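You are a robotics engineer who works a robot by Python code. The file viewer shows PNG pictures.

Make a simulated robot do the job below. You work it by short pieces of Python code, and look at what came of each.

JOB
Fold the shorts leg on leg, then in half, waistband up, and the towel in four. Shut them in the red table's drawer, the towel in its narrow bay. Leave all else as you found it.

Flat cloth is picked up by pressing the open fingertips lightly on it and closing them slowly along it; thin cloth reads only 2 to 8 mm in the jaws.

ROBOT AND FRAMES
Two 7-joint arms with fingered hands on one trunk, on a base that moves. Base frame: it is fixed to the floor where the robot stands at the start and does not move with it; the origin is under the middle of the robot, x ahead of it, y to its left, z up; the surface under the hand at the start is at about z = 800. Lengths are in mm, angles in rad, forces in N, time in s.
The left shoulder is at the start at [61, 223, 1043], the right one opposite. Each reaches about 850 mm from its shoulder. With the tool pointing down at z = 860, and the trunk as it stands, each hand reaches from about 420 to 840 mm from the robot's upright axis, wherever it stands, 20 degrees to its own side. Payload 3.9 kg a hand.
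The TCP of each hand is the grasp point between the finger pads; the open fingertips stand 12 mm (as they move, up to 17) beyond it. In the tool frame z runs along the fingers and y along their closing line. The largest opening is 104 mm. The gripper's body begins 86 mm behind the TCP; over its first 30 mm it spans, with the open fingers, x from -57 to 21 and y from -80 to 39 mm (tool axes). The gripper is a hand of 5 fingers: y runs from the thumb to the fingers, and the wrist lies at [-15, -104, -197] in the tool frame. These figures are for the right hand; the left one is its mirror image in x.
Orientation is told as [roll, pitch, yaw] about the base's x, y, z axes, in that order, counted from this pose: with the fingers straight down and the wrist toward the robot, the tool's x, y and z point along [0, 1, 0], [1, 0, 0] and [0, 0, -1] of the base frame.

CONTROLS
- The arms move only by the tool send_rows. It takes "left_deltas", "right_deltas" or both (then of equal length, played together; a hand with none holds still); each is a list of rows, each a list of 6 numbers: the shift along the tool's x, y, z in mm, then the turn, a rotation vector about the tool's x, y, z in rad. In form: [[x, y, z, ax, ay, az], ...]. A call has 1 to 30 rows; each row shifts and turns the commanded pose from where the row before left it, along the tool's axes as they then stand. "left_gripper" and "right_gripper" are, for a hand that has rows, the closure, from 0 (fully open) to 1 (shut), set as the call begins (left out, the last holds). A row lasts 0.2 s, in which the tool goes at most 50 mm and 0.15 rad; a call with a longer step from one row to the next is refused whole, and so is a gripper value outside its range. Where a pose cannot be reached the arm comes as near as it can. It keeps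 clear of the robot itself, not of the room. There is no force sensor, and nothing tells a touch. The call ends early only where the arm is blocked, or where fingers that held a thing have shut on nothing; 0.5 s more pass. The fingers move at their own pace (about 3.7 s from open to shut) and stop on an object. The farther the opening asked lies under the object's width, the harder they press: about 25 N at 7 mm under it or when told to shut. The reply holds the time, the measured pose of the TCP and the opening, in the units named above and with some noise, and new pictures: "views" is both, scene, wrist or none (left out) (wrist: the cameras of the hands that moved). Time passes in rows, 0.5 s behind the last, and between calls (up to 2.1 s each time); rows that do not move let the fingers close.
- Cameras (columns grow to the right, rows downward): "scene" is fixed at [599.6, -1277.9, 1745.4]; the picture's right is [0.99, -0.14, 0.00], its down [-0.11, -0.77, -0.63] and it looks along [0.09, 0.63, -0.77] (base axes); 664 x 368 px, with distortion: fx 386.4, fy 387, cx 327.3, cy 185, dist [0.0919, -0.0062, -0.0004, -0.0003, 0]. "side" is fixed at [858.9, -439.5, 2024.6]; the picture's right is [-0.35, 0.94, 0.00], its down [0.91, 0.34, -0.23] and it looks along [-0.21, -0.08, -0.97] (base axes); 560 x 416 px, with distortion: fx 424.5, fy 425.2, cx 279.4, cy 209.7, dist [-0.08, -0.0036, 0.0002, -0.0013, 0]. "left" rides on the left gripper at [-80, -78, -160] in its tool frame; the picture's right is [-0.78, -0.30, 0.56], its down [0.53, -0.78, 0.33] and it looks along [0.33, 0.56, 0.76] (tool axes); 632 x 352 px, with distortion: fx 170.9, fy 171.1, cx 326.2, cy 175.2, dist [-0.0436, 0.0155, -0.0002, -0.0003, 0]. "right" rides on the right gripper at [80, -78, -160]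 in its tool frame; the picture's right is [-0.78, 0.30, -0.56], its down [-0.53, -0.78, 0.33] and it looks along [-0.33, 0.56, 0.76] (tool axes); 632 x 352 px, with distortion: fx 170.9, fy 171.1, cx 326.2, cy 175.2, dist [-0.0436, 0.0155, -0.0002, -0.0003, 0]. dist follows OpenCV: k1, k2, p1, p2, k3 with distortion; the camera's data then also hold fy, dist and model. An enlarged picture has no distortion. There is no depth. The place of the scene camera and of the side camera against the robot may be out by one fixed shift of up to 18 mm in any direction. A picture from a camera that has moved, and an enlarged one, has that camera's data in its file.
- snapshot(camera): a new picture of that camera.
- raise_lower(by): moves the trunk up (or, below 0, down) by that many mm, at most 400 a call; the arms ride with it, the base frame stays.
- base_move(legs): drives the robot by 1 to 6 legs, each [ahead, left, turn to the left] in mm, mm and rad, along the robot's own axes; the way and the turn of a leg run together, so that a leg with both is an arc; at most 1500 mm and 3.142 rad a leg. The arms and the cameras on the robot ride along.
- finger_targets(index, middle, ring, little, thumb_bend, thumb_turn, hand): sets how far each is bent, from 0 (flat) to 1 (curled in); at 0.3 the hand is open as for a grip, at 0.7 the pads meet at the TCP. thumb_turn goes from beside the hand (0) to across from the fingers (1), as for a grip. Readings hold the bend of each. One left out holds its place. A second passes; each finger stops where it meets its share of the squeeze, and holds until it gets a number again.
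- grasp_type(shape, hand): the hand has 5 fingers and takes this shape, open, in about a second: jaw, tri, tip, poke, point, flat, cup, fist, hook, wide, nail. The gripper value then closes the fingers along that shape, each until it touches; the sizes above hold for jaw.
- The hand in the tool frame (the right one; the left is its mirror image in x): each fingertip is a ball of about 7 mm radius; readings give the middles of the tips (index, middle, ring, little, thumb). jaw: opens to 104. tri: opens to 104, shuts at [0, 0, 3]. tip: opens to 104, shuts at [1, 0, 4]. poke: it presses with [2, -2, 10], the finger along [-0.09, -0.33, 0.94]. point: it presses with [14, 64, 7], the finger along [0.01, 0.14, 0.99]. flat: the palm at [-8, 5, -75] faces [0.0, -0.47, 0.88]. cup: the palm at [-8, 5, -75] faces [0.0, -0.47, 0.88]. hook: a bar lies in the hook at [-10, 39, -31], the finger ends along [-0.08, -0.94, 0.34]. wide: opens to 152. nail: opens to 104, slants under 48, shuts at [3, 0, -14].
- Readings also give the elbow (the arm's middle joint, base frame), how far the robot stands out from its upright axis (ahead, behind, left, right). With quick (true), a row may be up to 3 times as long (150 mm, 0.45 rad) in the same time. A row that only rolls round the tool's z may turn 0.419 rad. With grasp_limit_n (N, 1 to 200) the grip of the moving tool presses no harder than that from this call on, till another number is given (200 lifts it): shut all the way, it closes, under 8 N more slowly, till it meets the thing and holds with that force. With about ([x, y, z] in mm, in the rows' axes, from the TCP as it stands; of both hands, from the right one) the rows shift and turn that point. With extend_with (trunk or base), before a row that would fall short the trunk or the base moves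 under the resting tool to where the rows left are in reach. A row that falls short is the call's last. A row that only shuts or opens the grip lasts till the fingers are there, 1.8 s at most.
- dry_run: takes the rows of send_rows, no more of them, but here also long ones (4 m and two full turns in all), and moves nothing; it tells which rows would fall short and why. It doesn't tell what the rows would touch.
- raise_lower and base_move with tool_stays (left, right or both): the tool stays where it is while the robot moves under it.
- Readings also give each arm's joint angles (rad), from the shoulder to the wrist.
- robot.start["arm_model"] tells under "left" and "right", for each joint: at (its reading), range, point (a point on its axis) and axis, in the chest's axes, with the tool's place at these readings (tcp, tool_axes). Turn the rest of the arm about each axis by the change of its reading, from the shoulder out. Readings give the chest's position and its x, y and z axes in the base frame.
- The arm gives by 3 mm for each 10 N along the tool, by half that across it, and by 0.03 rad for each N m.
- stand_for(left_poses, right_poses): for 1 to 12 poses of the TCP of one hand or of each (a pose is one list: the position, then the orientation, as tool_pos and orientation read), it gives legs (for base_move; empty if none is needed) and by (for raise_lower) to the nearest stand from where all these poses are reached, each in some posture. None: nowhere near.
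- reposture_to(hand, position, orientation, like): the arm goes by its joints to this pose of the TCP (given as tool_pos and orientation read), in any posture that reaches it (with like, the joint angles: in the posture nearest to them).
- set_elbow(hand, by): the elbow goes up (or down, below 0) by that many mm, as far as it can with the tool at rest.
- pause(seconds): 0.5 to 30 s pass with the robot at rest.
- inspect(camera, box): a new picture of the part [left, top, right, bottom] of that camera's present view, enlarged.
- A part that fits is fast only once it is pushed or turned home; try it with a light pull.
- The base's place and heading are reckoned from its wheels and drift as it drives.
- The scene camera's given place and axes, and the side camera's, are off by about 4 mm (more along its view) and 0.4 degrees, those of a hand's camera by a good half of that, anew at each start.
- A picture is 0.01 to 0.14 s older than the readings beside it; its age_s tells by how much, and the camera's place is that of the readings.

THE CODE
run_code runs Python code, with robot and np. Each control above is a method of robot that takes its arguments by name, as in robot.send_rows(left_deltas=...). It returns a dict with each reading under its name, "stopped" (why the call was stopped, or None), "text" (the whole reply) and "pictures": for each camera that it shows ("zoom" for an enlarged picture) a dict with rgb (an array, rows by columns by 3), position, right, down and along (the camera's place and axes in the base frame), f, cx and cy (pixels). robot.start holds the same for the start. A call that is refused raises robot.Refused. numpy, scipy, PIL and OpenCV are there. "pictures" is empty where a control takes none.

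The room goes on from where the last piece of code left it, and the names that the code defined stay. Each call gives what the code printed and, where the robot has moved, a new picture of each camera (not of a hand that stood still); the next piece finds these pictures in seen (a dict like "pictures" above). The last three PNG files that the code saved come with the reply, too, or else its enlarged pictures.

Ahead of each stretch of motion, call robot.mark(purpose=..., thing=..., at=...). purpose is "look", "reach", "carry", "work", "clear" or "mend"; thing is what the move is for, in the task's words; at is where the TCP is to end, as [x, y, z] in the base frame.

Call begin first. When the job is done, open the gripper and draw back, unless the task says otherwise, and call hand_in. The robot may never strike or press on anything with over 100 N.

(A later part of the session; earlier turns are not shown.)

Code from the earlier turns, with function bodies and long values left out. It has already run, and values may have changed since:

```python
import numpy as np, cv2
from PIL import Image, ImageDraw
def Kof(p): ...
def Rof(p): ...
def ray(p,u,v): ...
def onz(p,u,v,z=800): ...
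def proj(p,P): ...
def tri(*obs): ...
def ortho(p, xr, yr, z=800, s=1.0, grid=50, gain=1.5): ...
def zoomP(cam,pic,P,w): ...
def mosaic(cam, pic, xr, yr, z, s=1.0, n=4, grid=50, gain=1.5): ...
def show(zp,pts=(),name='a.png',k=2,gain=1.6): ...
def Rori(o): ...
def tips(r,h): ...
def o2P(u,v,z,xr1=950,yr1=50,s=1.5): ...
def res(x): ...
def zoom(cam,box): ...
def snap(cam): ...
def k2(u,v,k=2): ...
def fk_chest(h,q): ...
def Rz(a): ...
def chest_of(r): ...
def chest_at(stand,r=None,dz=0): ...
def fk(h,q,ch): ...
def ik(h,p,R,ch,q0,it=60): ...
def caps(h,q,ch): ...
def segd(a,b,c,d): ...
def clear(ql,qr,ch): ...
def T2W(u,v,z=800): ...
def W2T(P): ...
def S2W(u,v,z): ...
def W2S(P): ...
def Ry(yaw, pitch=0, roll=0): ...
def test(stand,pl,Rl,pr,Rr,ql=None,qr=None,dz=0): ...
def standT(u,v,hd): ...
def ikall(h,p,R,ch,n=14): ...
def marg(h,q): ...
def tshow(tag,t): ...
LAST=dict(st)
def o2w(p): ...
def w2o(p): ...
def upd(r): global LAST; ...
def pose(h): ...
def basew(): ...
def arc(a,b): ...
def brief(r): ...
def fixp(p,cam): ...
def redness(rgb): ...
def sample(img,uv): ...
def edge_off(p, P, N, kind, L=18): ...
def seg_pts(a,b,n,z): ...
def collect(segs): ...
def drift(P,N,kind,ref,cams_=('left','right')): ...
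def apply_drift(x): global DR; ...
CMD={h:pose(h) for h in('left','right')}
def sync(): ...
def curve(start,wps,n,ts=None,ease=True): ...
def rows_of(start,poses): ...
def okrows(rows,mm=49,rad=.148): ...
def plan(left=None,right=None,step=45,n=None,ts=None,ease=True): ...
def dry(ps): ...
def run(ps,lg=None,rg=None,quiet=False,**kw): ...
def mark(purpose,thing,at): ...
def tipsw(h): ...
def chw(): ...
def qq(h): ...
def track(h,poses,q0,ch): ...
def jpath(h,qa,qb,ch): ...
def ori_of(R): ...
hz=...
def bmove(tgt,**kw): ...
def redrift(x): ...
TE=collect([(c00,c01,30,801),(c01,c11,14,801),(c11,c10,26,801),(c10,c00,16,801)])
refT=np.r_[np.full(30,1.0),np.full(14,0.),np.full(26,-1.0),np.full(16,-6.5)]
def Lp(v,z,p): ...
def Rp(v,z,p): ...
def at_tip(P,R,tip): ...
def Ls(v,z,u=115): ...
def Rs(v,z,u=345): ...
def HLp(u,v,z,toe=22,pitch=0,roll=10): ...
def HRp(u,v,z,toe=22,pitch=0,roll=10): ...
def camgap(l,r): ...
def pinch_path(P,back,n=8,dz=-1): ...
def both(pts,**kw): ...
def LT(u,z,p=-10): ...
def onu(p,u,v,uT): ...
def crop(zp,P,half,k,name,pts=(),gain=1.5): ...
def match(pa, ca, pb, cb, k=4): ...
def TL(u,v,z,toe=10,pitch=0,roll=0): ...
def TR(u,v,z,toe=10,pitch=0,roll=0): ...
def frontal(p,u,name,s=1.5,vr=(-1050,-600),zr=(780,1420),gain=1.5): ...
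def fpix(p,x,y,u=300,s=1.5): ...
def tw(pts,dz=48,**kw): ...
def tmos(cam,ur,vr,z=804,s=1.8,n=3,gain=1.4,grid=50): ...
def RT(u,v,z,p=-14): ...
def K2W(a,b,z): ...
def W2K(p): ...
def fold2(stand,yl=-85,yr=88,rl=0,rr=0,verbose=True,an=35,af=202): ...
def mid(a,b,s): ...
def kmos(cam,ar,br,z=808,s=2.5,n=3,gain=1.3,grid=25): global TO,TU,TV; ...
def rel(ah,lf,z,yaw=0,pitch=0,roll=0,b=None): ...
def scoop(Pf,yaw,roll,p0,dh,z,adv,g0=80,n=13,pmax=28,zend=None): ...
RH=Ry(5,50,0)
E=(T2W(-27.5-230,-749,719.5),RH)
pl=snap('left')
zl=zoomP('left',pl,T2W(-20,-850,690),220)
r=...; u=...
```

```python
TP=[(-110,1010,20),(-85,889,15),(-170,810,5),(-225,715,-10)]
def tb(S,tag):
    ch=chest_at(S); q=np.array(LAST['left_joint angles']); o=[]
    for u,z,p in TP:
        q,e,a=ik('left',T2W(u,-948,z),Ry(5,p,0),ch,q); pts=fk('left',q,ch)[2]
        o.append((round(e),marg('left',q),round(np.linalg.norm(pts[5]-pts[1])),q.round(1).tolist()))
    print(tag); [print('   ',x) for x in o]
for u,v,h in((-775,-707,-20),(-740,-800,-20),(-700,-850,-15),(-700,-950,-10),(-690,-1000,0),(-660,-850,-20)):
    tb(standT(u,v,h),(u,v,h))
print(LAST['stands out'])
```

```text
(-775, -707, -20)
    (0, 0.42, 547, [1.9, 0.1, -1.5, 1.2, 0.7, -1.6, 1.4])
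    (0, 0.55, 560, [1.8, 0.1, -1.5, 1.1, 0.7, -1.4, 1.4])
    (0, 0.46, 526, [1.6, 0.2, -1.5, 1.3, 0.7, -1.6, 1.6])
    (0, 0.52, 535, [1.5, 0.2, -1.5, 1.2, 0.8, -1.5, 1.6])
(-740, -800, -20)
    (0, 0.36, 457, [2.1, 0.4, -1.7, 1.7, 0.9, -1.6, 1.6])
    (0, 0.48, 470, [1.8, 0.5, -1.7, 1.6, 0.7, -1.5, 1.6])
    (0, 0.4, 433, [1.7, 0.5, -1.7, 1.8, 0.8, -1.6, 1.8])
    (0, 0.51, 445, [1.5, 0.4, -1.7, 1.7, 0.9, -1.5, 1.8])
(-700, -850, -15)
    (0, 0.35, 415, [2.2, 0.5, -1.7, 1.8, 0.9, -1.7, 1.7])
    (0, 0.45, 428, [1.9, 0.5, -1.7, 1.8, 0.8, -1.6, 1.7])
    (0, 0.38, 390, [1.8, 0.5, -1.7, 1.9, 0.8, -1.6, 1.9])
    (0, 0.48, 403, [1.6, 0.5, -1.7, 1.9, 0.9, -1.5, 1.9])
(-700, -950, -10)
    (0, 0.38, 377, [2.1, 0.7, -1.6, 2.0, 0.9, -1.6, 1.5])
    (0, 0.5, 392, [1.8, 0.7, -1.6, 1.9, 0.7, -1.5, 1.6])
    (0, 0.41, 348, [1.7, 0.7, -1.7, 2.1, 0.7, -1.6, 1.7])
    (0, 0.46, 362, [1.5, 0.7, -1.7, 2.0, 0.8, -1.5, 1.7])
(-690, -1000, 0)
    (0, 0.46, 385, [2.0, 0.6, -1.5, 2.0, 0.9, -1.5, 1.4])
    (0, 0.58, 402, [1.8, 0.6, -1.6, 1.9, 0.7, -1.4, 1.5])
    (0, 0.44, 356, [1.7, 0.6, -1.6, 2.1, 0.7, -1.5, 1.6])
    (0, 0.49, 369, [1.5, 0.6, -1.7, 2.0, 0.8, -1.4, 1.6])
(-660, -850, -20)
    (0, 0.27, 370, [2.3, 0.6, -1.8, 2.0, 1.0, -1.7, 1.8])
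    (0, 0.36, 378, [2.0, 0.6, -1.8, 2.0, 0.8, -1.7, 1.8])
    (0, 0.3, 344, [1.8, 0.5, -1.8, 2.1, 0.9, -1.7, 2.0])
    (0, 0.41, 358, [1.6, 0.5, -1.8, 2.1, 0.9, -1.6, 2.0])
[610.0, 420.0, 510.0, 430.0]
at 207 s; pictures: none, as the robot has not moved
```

```python
P=T2W(-371,-749,719.5)
mark('clear','drawer handle',P-RH[:,2]*35); run({'right':[(P,RH)]*5},rg=.68,quiet=True)
RW=[(P-RH[:,2]*36,RH),rel(385,-110,825,8,38),rel(440,-250,870,18,20)]
ps=plan(right=RW,n=9); t=dry(ps)
if 'every row' in t:
    mark('clear','drawer handle',RW[-1][0]); run(ps,rg=.5)
    S5=standT(-755,-735,-18); mark('carry','towel',T2W(-170,-820,1030))
    r=bmove(S5); sync()
    CEN=tuple(T2W(-150,-900,0)[:2]); dx=drift(TE[0],TE[1],'any',refT)
    print(W2T(pose('left')[0]),W2T(pose('right')[0]))
```

```text
9 rows: right hand would fall short: row 4, 5, 6, 7, 8, 9 (row 4: joint 4 at its end (1 is at the shoulder); short by 34.0 mm and 0.07 rad; another posture of the arm reaches the last pose; with extend_with the robot looks for a place from which the rows are in reach)
right fingertips at the last pose, as now bent (base frame): [[45.0, -928.0, 874.0], [51.0, -944.0, 874.0], [56.0, -959.0, 878.0], [60.0, -974.0, 890.0], [4.0, -952.0, 858.0]]
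at 208 s; pictures: scene, right, side
```

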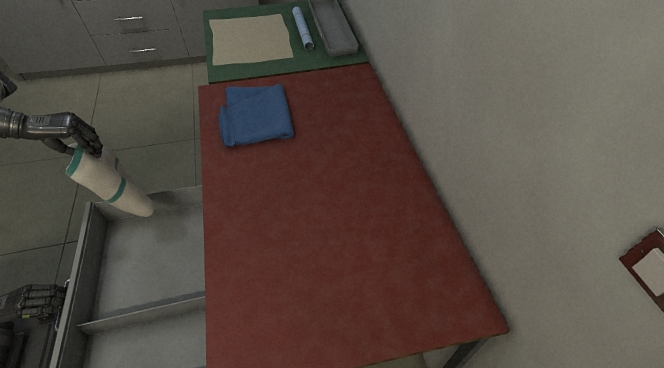

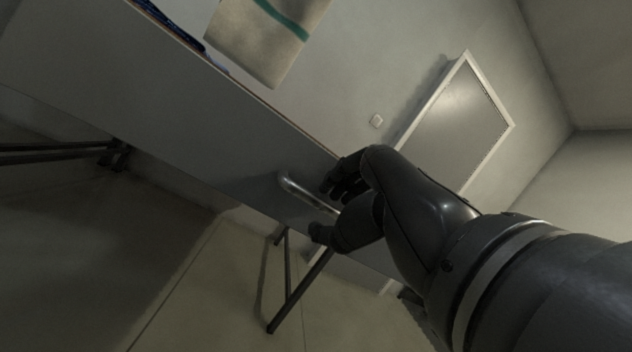

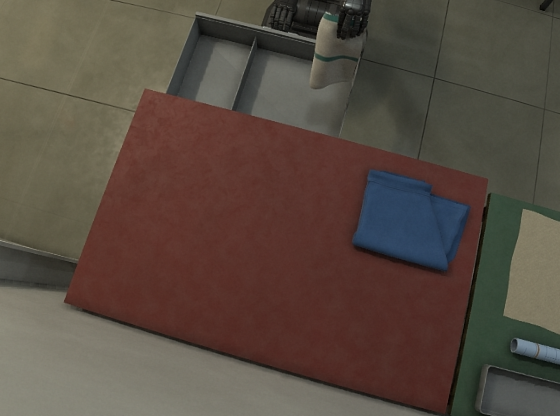

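```python
RW=[(P-RH[:,2]*30,RH),(T2W(-385,-749,795),Ry(5,40,0)),(T2W(-315,-790,845),Ry(12,28,0)),rel(530,-265,875,18,15)]
ps=plan(right=RW,n=9); t=dry(ps)
if 'every row' in t:
    mark('clear','drawer handle',RW[-1][0]); run(ps,rg=.6)
    S5=standT(-755,-735,-18); mark('carry','towel',T2W(-170,-820,1030))
    r=bmove(S5); sync()
    CEN=tuple(T2W(-150,-900,0)[:2]); dx=drift(TE[0],TE[1],'any',refT)
    print(W2T(pose('left')[0]),W2T(pose('right')[0]))
```

```text
12 rows: every row is in reach
right fingertips at the last pose, as now bent (base frame): [[136.0, -936.0, 877.0], [142.0, -951.0, 877.0], [147.0, -966.0, 881.0], [152.0, -981.0, 893.0], [94.0, -959.0, 865.0]]
t 211.9 stopped: None base [-435.3, -730.4, 0.083]
left [ 121.6 -524.  1029. ] [ -0.1 -24.9   5. ] w 0.0 q [ 1.82  0.77 -1.24  2.04  0.77 -1.5   1.18] el [-167.0, -264.0, 1069.0]
right [ 113.  -946.3  874.5] [ -0.1 -15.2  22.7] w 41.0 q [ 0.88  1.15 -0.56  2.13  0.97 -1.08  0.51] el [-222.0, -1229.0, 946.0]
right off cmd [ 0.8  0.7 -0.5] [-0.03 -0.21 -0.1 ]
t 213.6 stopped: None base [-414.0, -755.6, -0.309]
left [ 178.4 -781.6 1029.3] [ -0.1 -25.  -17.4] w 0.0 q [ 1.82  0.78 -1.24  2.04  0.77 -1.5   1.18] el [10.0, -430.0, 1069.0]
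right [    9.2 -1169.    875.2] [ -0.2 -15.2   0.3] w 41.0 q [ 0.88  1.15 -0.56  2.13  0.97 -1.08  0.51] el [-409.0, -1301.0, 946.0]
base T [-753.39 -731.73    0.  ] -17.10054625875983
left 16 [-3.5 -4.  -3.4 -3.5 -1.5 -3.7 -3.  -4.  -0.3  0.2 -0.2  9.4  8.2 10.5  8.2  9.4]
right 6 [-2.6  2.1  1.7  2.7  2.9  1.2]
shift at (np.float64(197.0109637591305), np.float64(-872.6485896947197)) [ 0.33 -6.69] turn deg -0.46630630600662454 rms 0.900694403881713
[-160.57 -807.69 1029.3 ] [ -362.92 -1178.87   875.2 ]
at 215 s; pictures: scene, right, left, side
```

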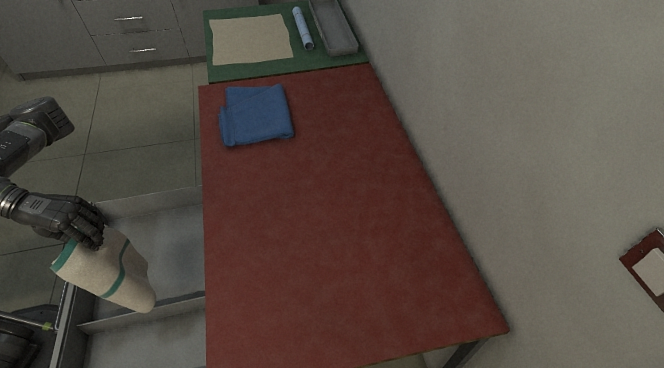

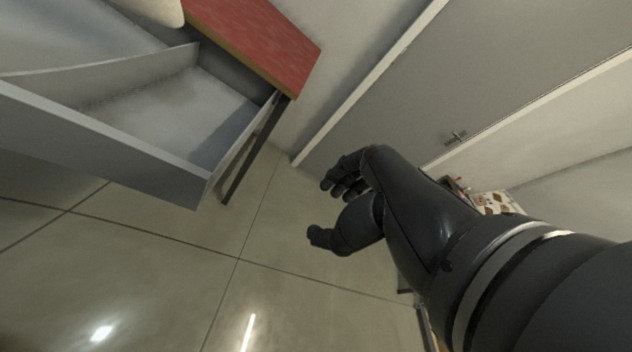

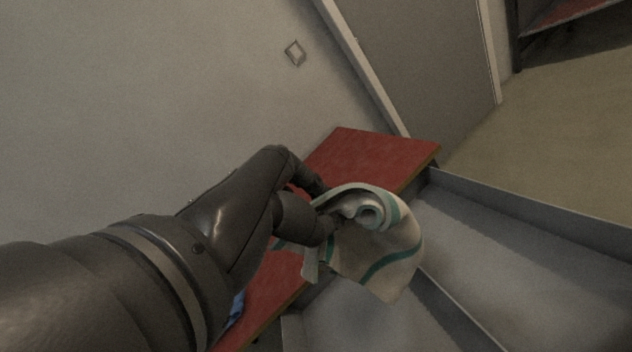

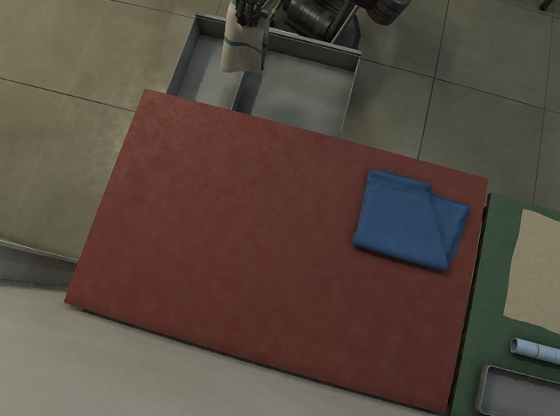

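```python
apply_drift(dx); sync()
zr=zoomP('right',snap('right'),T2W(-100,-950,700),300)
show(zr,[T2W(u,v,674) for u in(-318,-200,-100,0,50,100) for v in(-845,-1058)],'c.png',gain=1.6)
LW=[(T2W(-125,-915,1015),Ry(-2,22,0)),(T2W(-100,-946,945),Ry(5,18,0))]
ps=plan(left=LW,n=8); t=dry(ps)
if 'every row' in t:
    mark('carry','towel',LW[-1][0]); run(ps)
    zr=zoomP('right',snap('right'),T2W(-100,-950,790),300); show(zr,[T2W(u,v,674) for u in(-318,-200,-100,0) for v in(-845,-1058)],'a.png',gain=1.6)
    tmos('side',(-400,40),(-1100,-760),z=740,s=1.8).save('b.png')
```

```text
8 rows: every row is in reach
left fingertips at the last pose, as now bent (base frame): [[260.0, -918.0, 941.0], [260.0, -905.0, 941.0], [250.0, -885.0, 945.0], [249.0, -869.0, 957.0], [240.0, -915.0, 937.0]]
t 219.7 stopped: None base [-414.0, -755.7, -0.309]
left [ 251.2 -914.4  945.6] [  0.3 -18.    4.7] w 0.0 q [ 1.76  0.2  -1.41  1.34  0.59 -1.63  1.41] el [34.0, -616.0, 1054.0]
right [    7.1 -1175.4   874.5] [ -0.1 -15.2   0.3] w 41.0 q [ 0.88  1.15 -0.56  2.13  0.97 -1.08  0.51] el [-409.0, -1301.0, 946.0]
left off cmd [ 0.4 -0.3  0.6] [ 0.27  0.03 -0.08]
at 221 s; pictures: scene, left, side, c.png, a.png, b.png
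```

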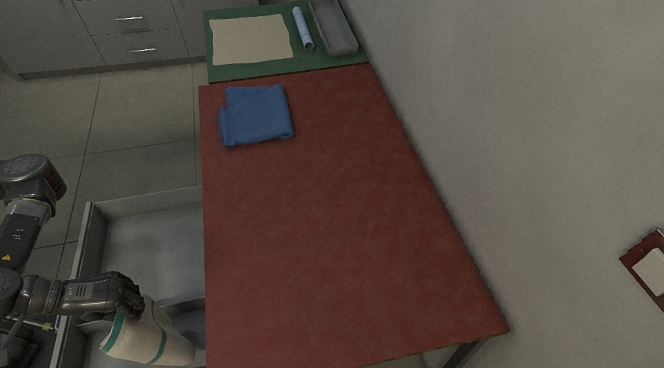

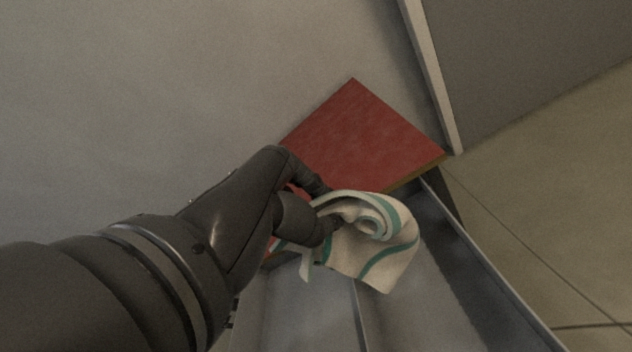

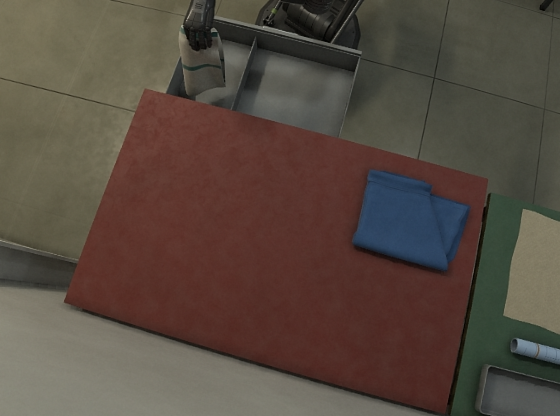

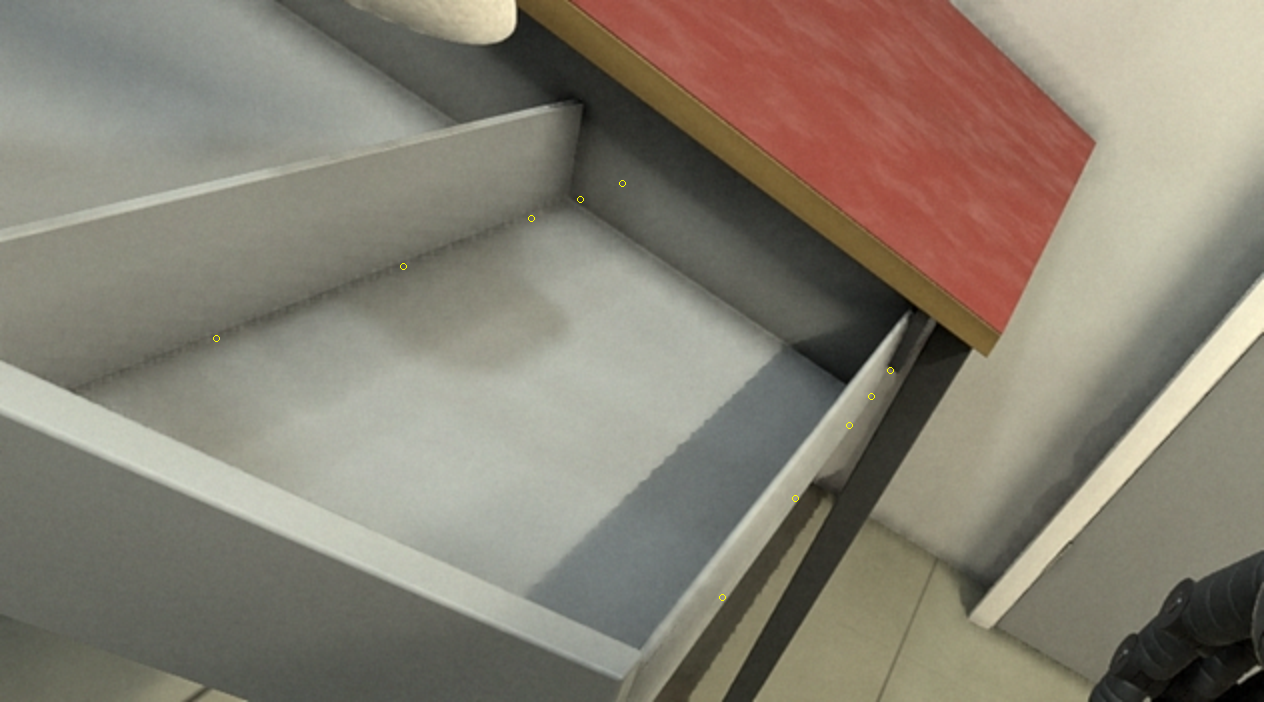

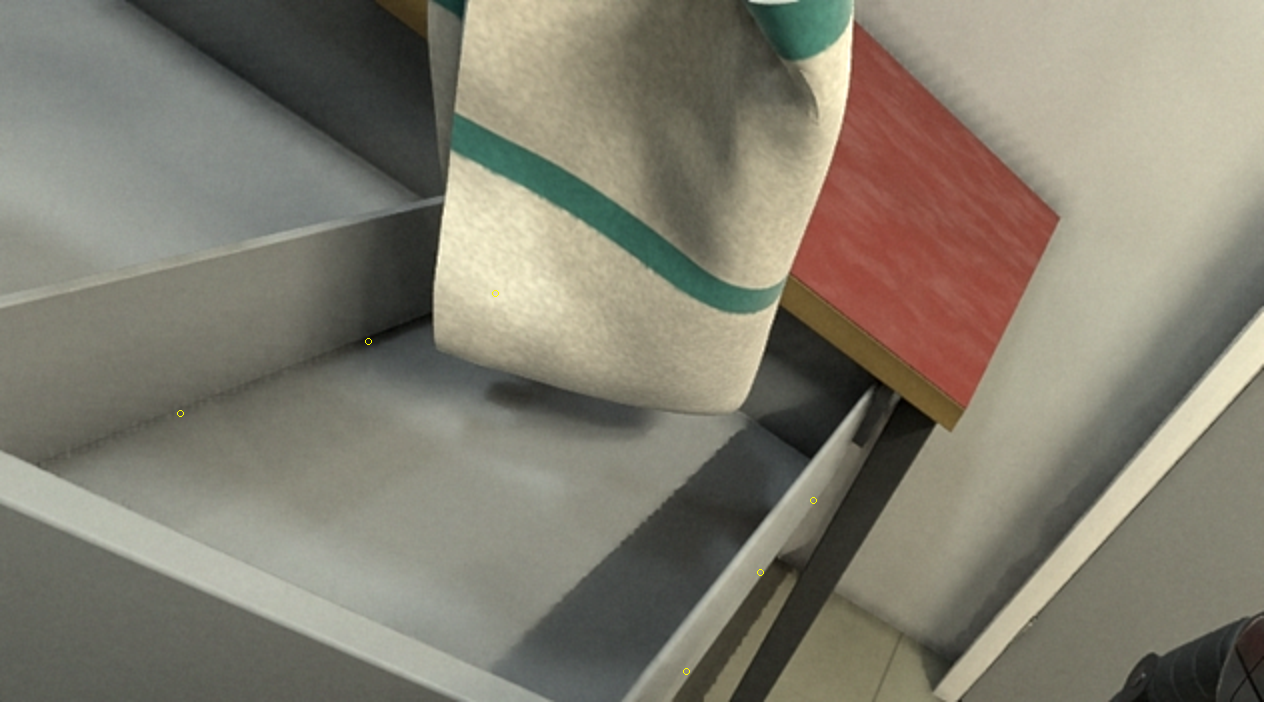

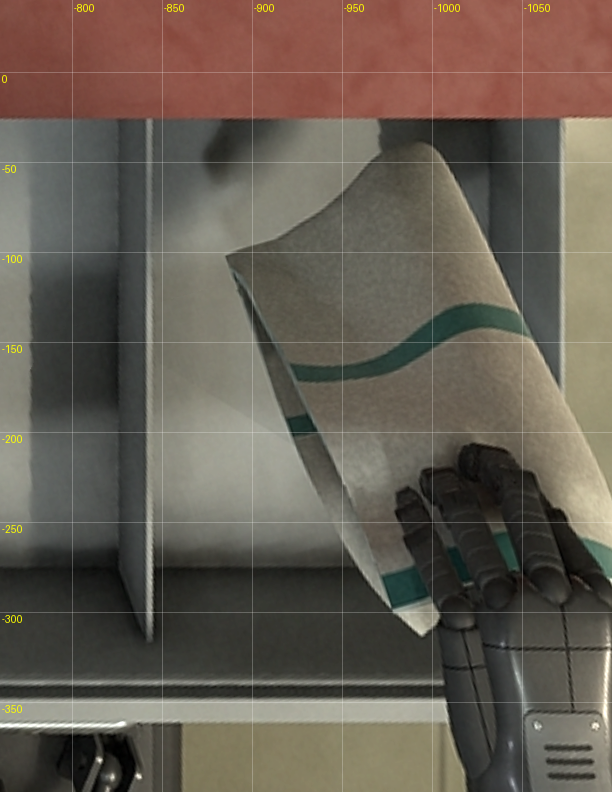

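```python
LW=[(T2W(u,-948,z),Ry(5,p,0)) for u,z,p in((-100,897,16),(-132,858,11),(-176,805,4),(-208,755,-4),(-226,718,-10))]
ps=plan(left=LW,n=13); t=dry(ps)
if 'every row' in t:
    mark('carry','towel',LW[-1][0]); run(ps)
    zr=zoomP('right',snap('right'),T2W(-150,-950,720),300); show(zr,(),'a.png',gain=1.6)
    tmos('side',(-400,40),(-1100,-760),z=690,s=1.8).save('b.png')
    zl=hz('left',260,'c.png',gain=1.6)
```

```text
13 rows: every row is in reach
left fingertips at the last pose, as now bent (base frame): [[133.0, -931.0, 712.0], [132.0, -918.0, 711.0], [126.0, -898.0, 718.0], [129.0, -882.0, 729.0], [113.0, -927.0, 718.0]]
t 224.4 stopped: None base [-413.9, -755.7, -0.309]
left [ 125.3 -927.3  718. ] [ 0.1 10.   5. ] w 0.0 q [ 1.39  0.19 -1.42  1.41  0.74 -1.59  1.57] el [15.0, -614.0, 933.0]
right [    7.1 -1175.7   874.6] [ -0.1 -15.2   0.3] w 41.0 q [ 0.89  1.15 -0.56  2.13  0.97 -1.08  0.51] el [-408.0, -1301.0, 945.0]
left off cmd [-0.1 -0.2  0. ] [0.11 0.04 0.1 ]
at 224 s; pictures: scene, left, side, a.png, b.png, c.png
```

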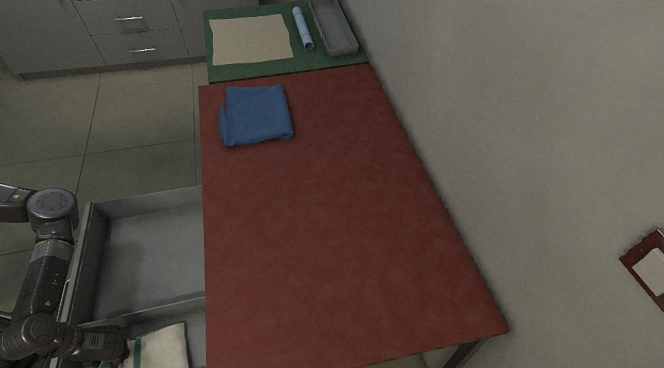

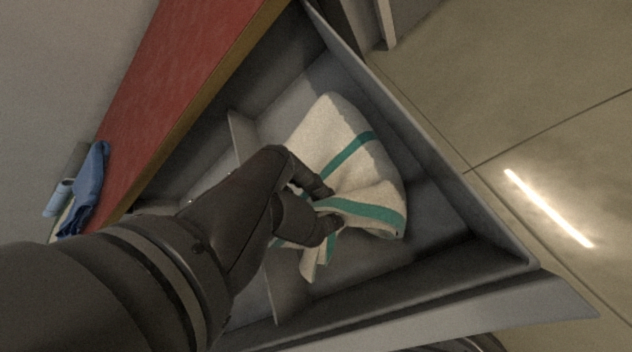

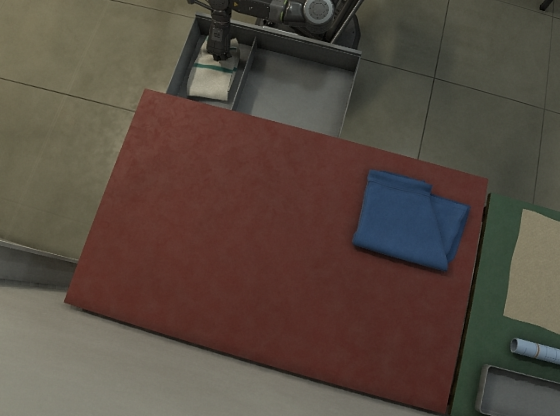

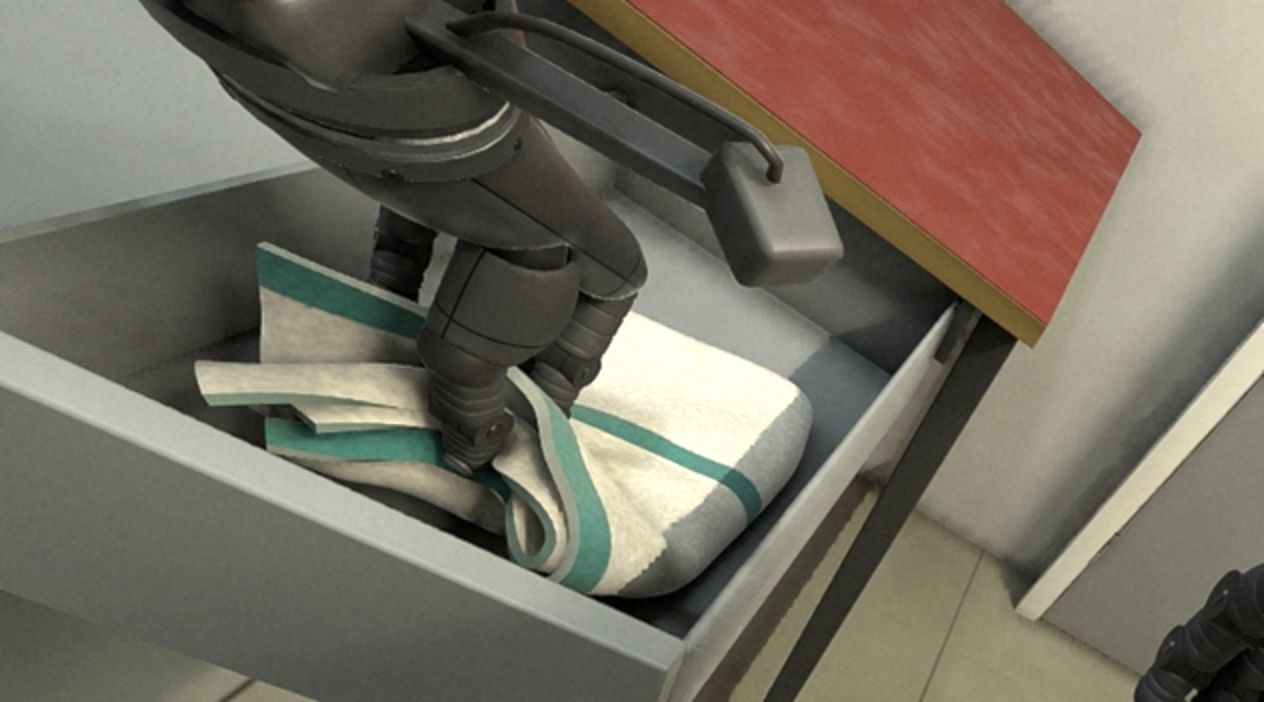

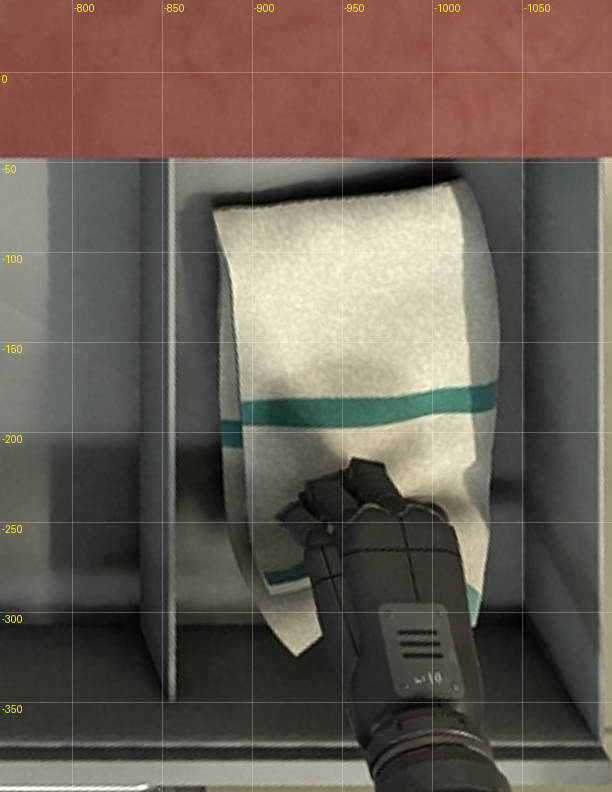

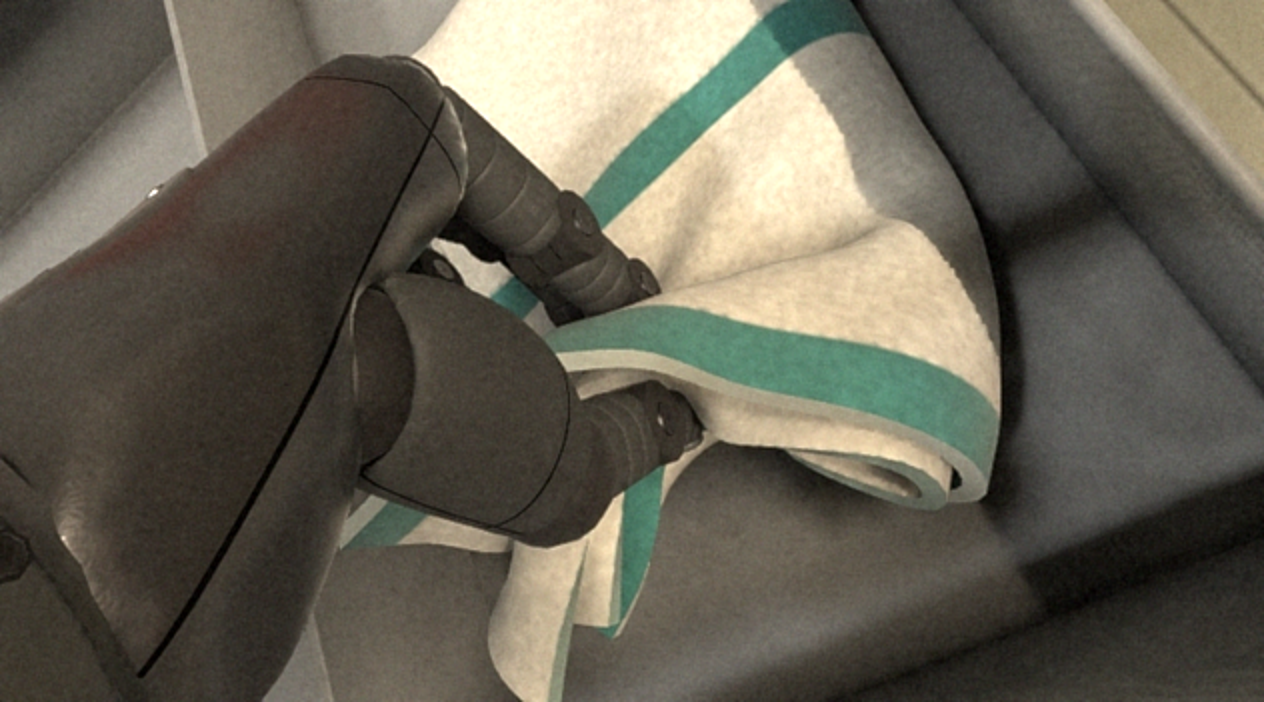

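```python
A=(T2W(-194,-946,714),Ry(5,-5,0))
mark('carry','towel',A[0]); run(plan(left=[A],n=4),quiet=True)
B=(T2W(-216,-946,719),Ry(5,0,0))
mark('clear','towel',B[0]); run(plan(left=[B],n=12,ease=False),lg=.3)
zr=zoomP('right',snap('right'),T2W(-150,-950,720),300); show(zr,(),'a.png',gain=1.6)
zl=hz('left',260,'c.png',gain=1.6)
```

```text
t 228.5 stopped: None base [-414.0, -755.7, -0.309]
left [ 136.  -924.4  719.3] [-0.1  0.   4.9] w 72.5 q [ 1.4   0.2  -1.49  1.48  0.58 -1.6   1.66] el [16.0, -611.0, 933.0]
right [    7.1 -1175.5   874.5] [ -0.1 -15.2   0.3] w 41.0 q [ 0.89  1.15 -0.56  2.13  0.97 -1.08  0.51] el [-408.0, -1301.0, 945.0]
left off cmd [ 0.8 -0.1  0.3] [-0.11 -0.01  0.06]
at 229 s; pictures: scene, left, side, a.png, c.png
```

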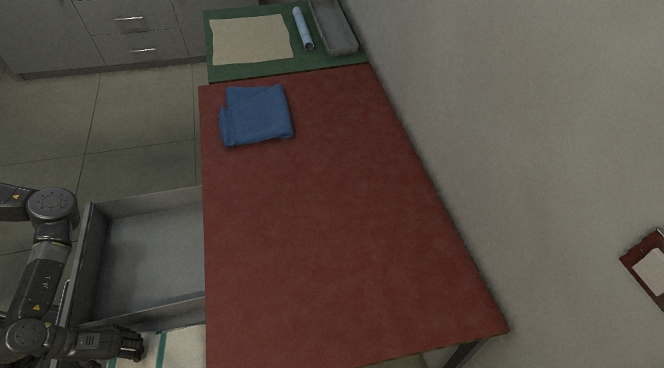

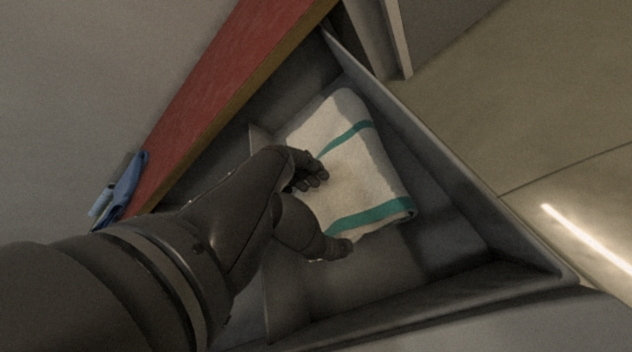

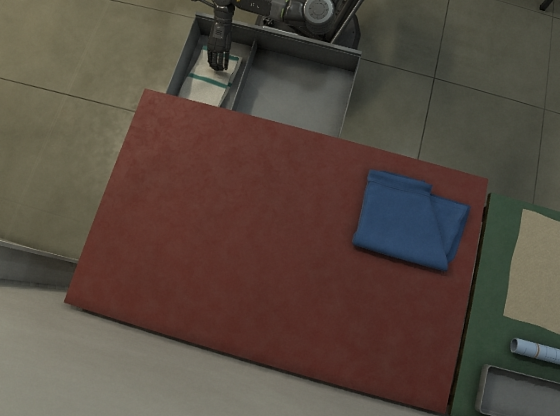

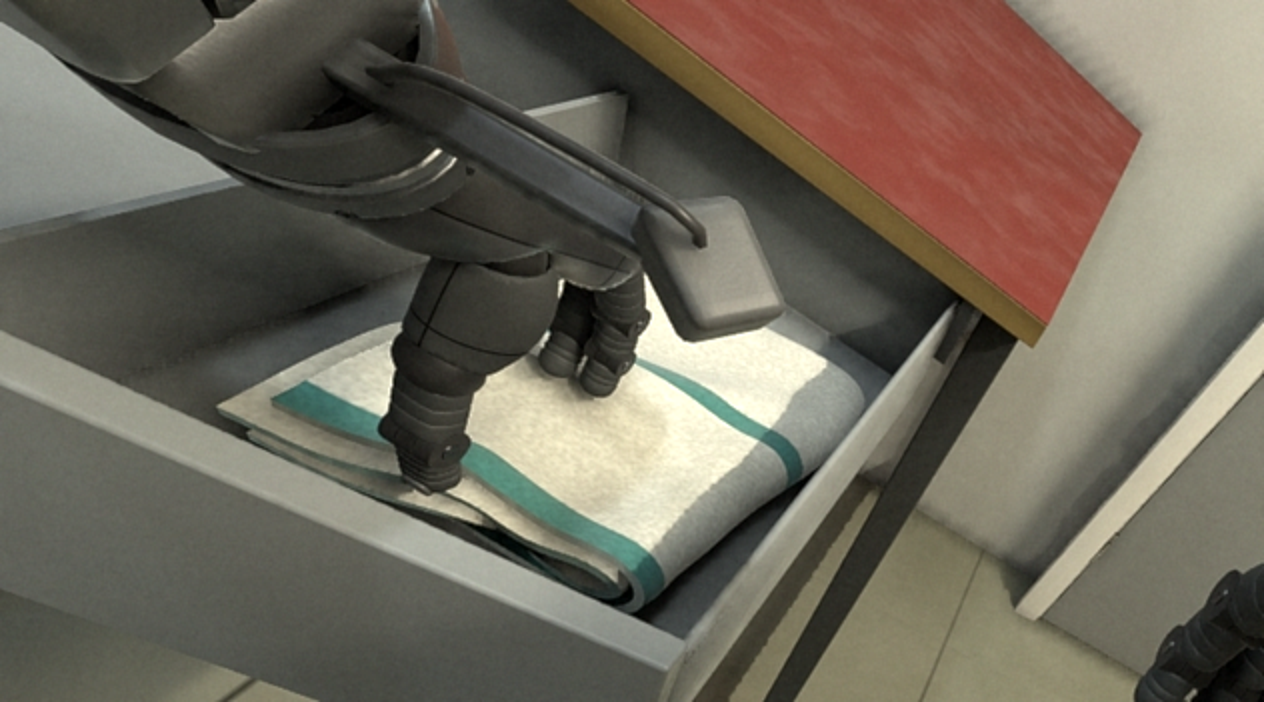

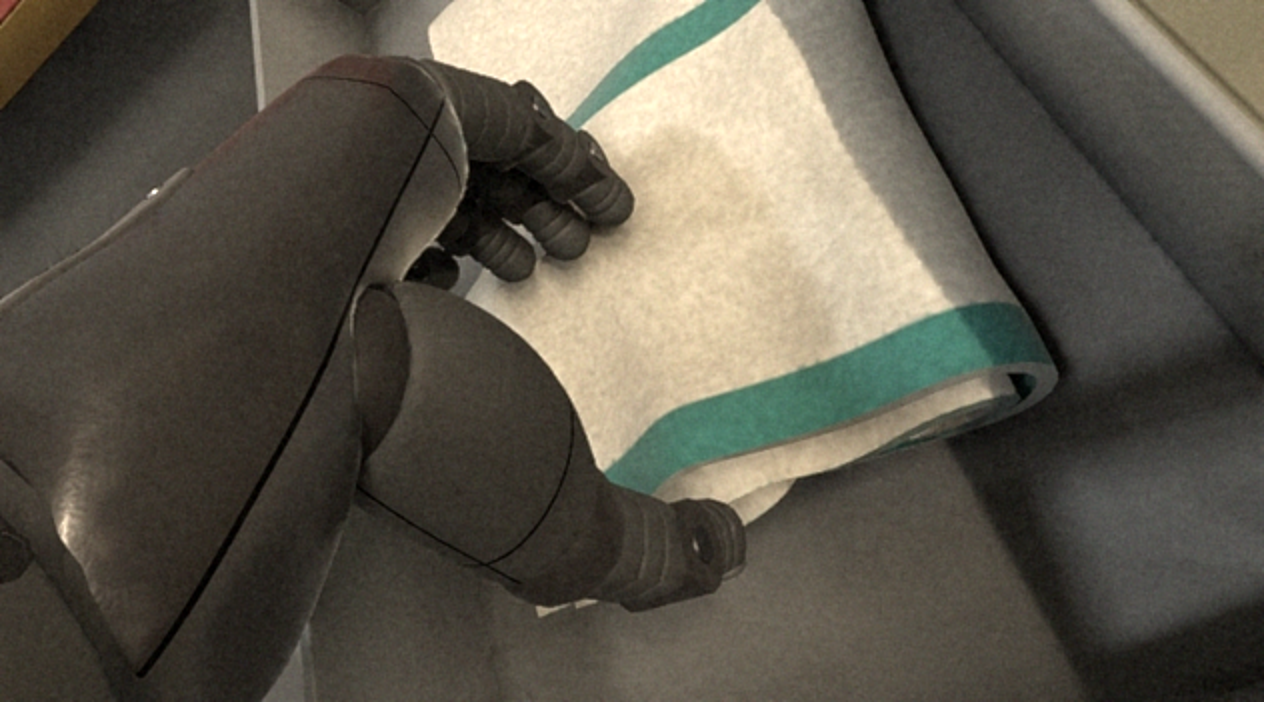

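```python
zr=zoomP('right',snap('right'),T2W(-250,-950,690),110); show(zr,(),'a.png',gain=2.6)
zl=zoomP('left',snap('left'),T2W(-250,-960,690),110); show(zl,(),'b.png',gain=2.6)
tmos('side',(-400,40),(-1100,-760),z=690,s=1.8).save('c.png')
```

```text
at 229 s; pictures: a.png, b.png, c.png
```

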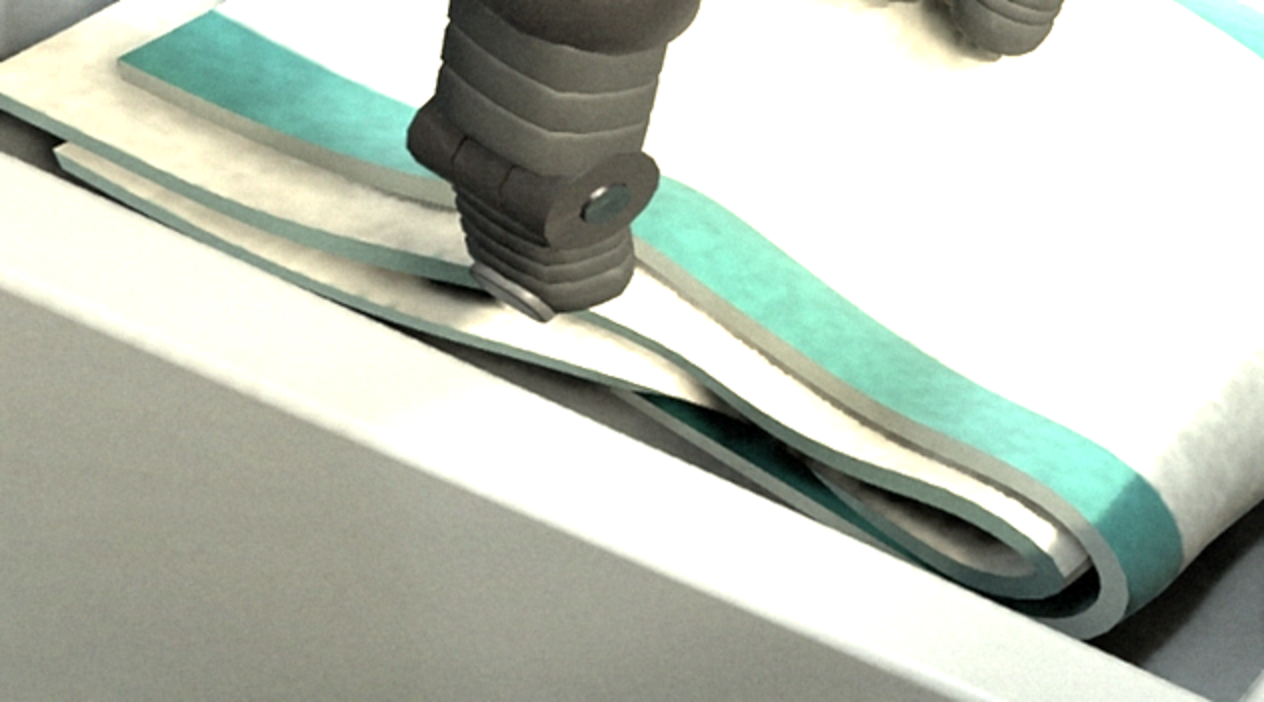

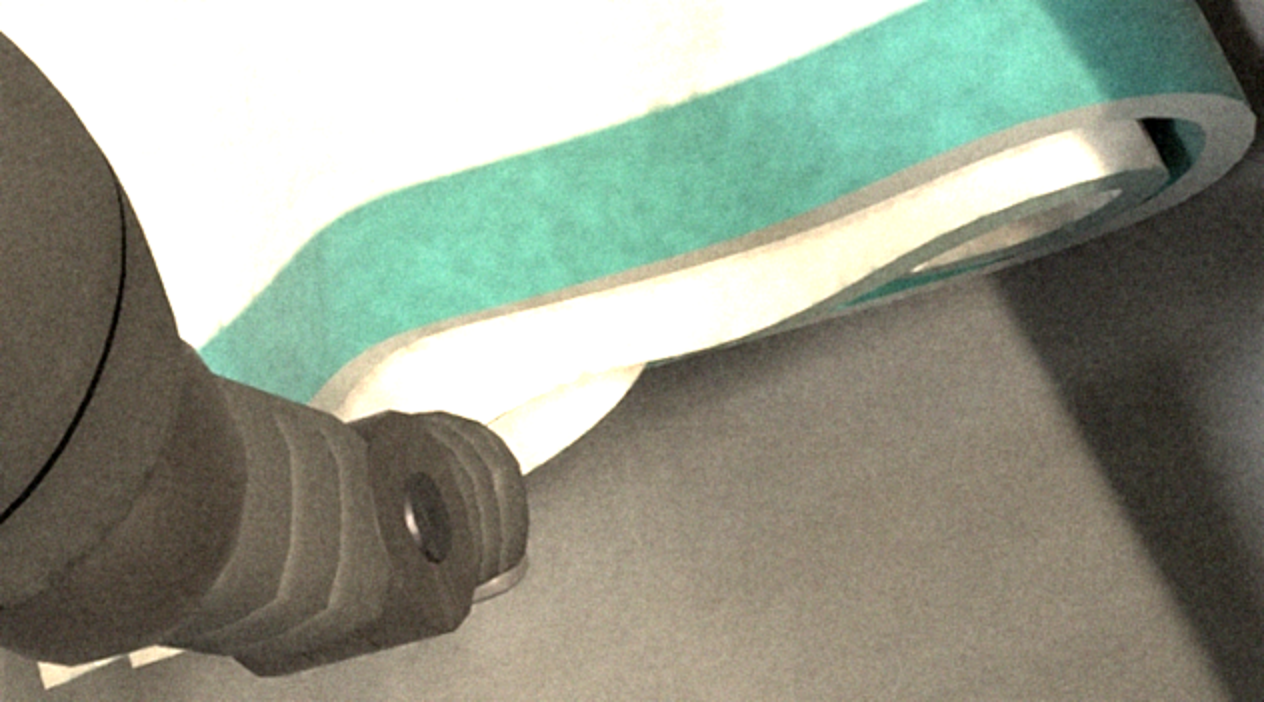

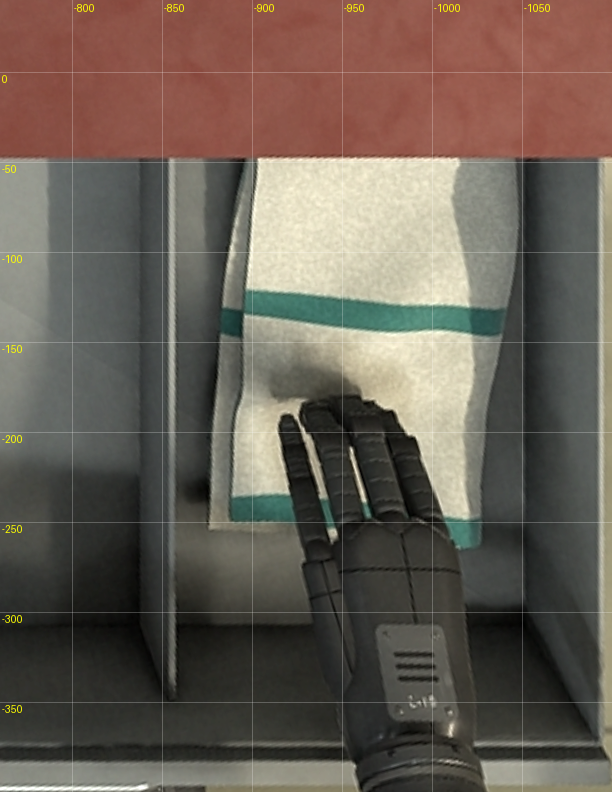

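```python
Lp=rel(545,105,905,-15,-5); Rp=rel(545,-105,905,15,-5)
LW=[(T2W(-216,-946,800),Ry(3,0,0)),Lp]; RW=[mid(CMD['right'],Rp,.25),Rp]
ps=plan(left=LW,right=RW,ts=[.35,1],n=9); t=dry(ps); print([camgap(a,b) for a,b in zip(ps['left'],ps['right'])])
if 'every row' in t and min(camgap(a,b) for a,b in zip(ps['left'],ps['right']))>=70:
    mark('clear','towel',Lp[0]); run(ps,lg=.33,rg=.33)
    zl=zoomP('left',snap('left'),T2W(-130,-950,690),260); show(zl,(),'a.png',gain=1.8)
    zr=zoomP('right',snap('right'),T2W(-130,-950,690),260); show(zr,(),'b.png',gain=1.8)
```

```text
9 rows: every row is in reach
left fingertips at the last pose, as now bent (base frame): [[171.0, -850.0, 897.0], [179.0, -835.0, 897.0], [189.0, -823.0, 901.0], [199.0, -810.0, 914.0], [100.0, -798.0, 906.0]]
right fingertips at the last pose, as now bent (base frame): [[101.0, -1018.0, 899.0], [100.0, -1035.0, 899.0], [101.0, -1051.0, 902.0], [102.0, -1066.0, 914.0], [44.0, -1021.0, 904.0]]
[np.float64(218.0), np.float64(198.0), np.float64(175.0), np.float64(147.0), np.float64(120.0), np.float64(98.0), np.float64(87.0), np.float64(85.0), np.float64(88.0)]
t 231.5 stopped: None base [-414.0, -755.7, -0.309]
left [ 134.5 -823.5  904.5] [  0.    4.9 -32.7] w 71.0 q [ 1.64  0.63 -1.21  1.83  1.12 -1.52  0.86] el [26.0, -475.0, 1020.0]
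right [   71.  -1024.2   905. ] [ 0.   5.2 -2.7] w 69.1 q [ 1.37  0.5  -0.84  1.84  0.92 -1.77  0.72] el [-199.0, -1209.0, 949.0]
left off cmd [ 0.7  0.3 -0.5] [-0.07 -0.11 -0.01]
right off cmd [ 0.5 -0.2  0. ] [0.01 0.21 0.01]
at 231 s; pictures: scene, right, left, side, a.png, b.png
```

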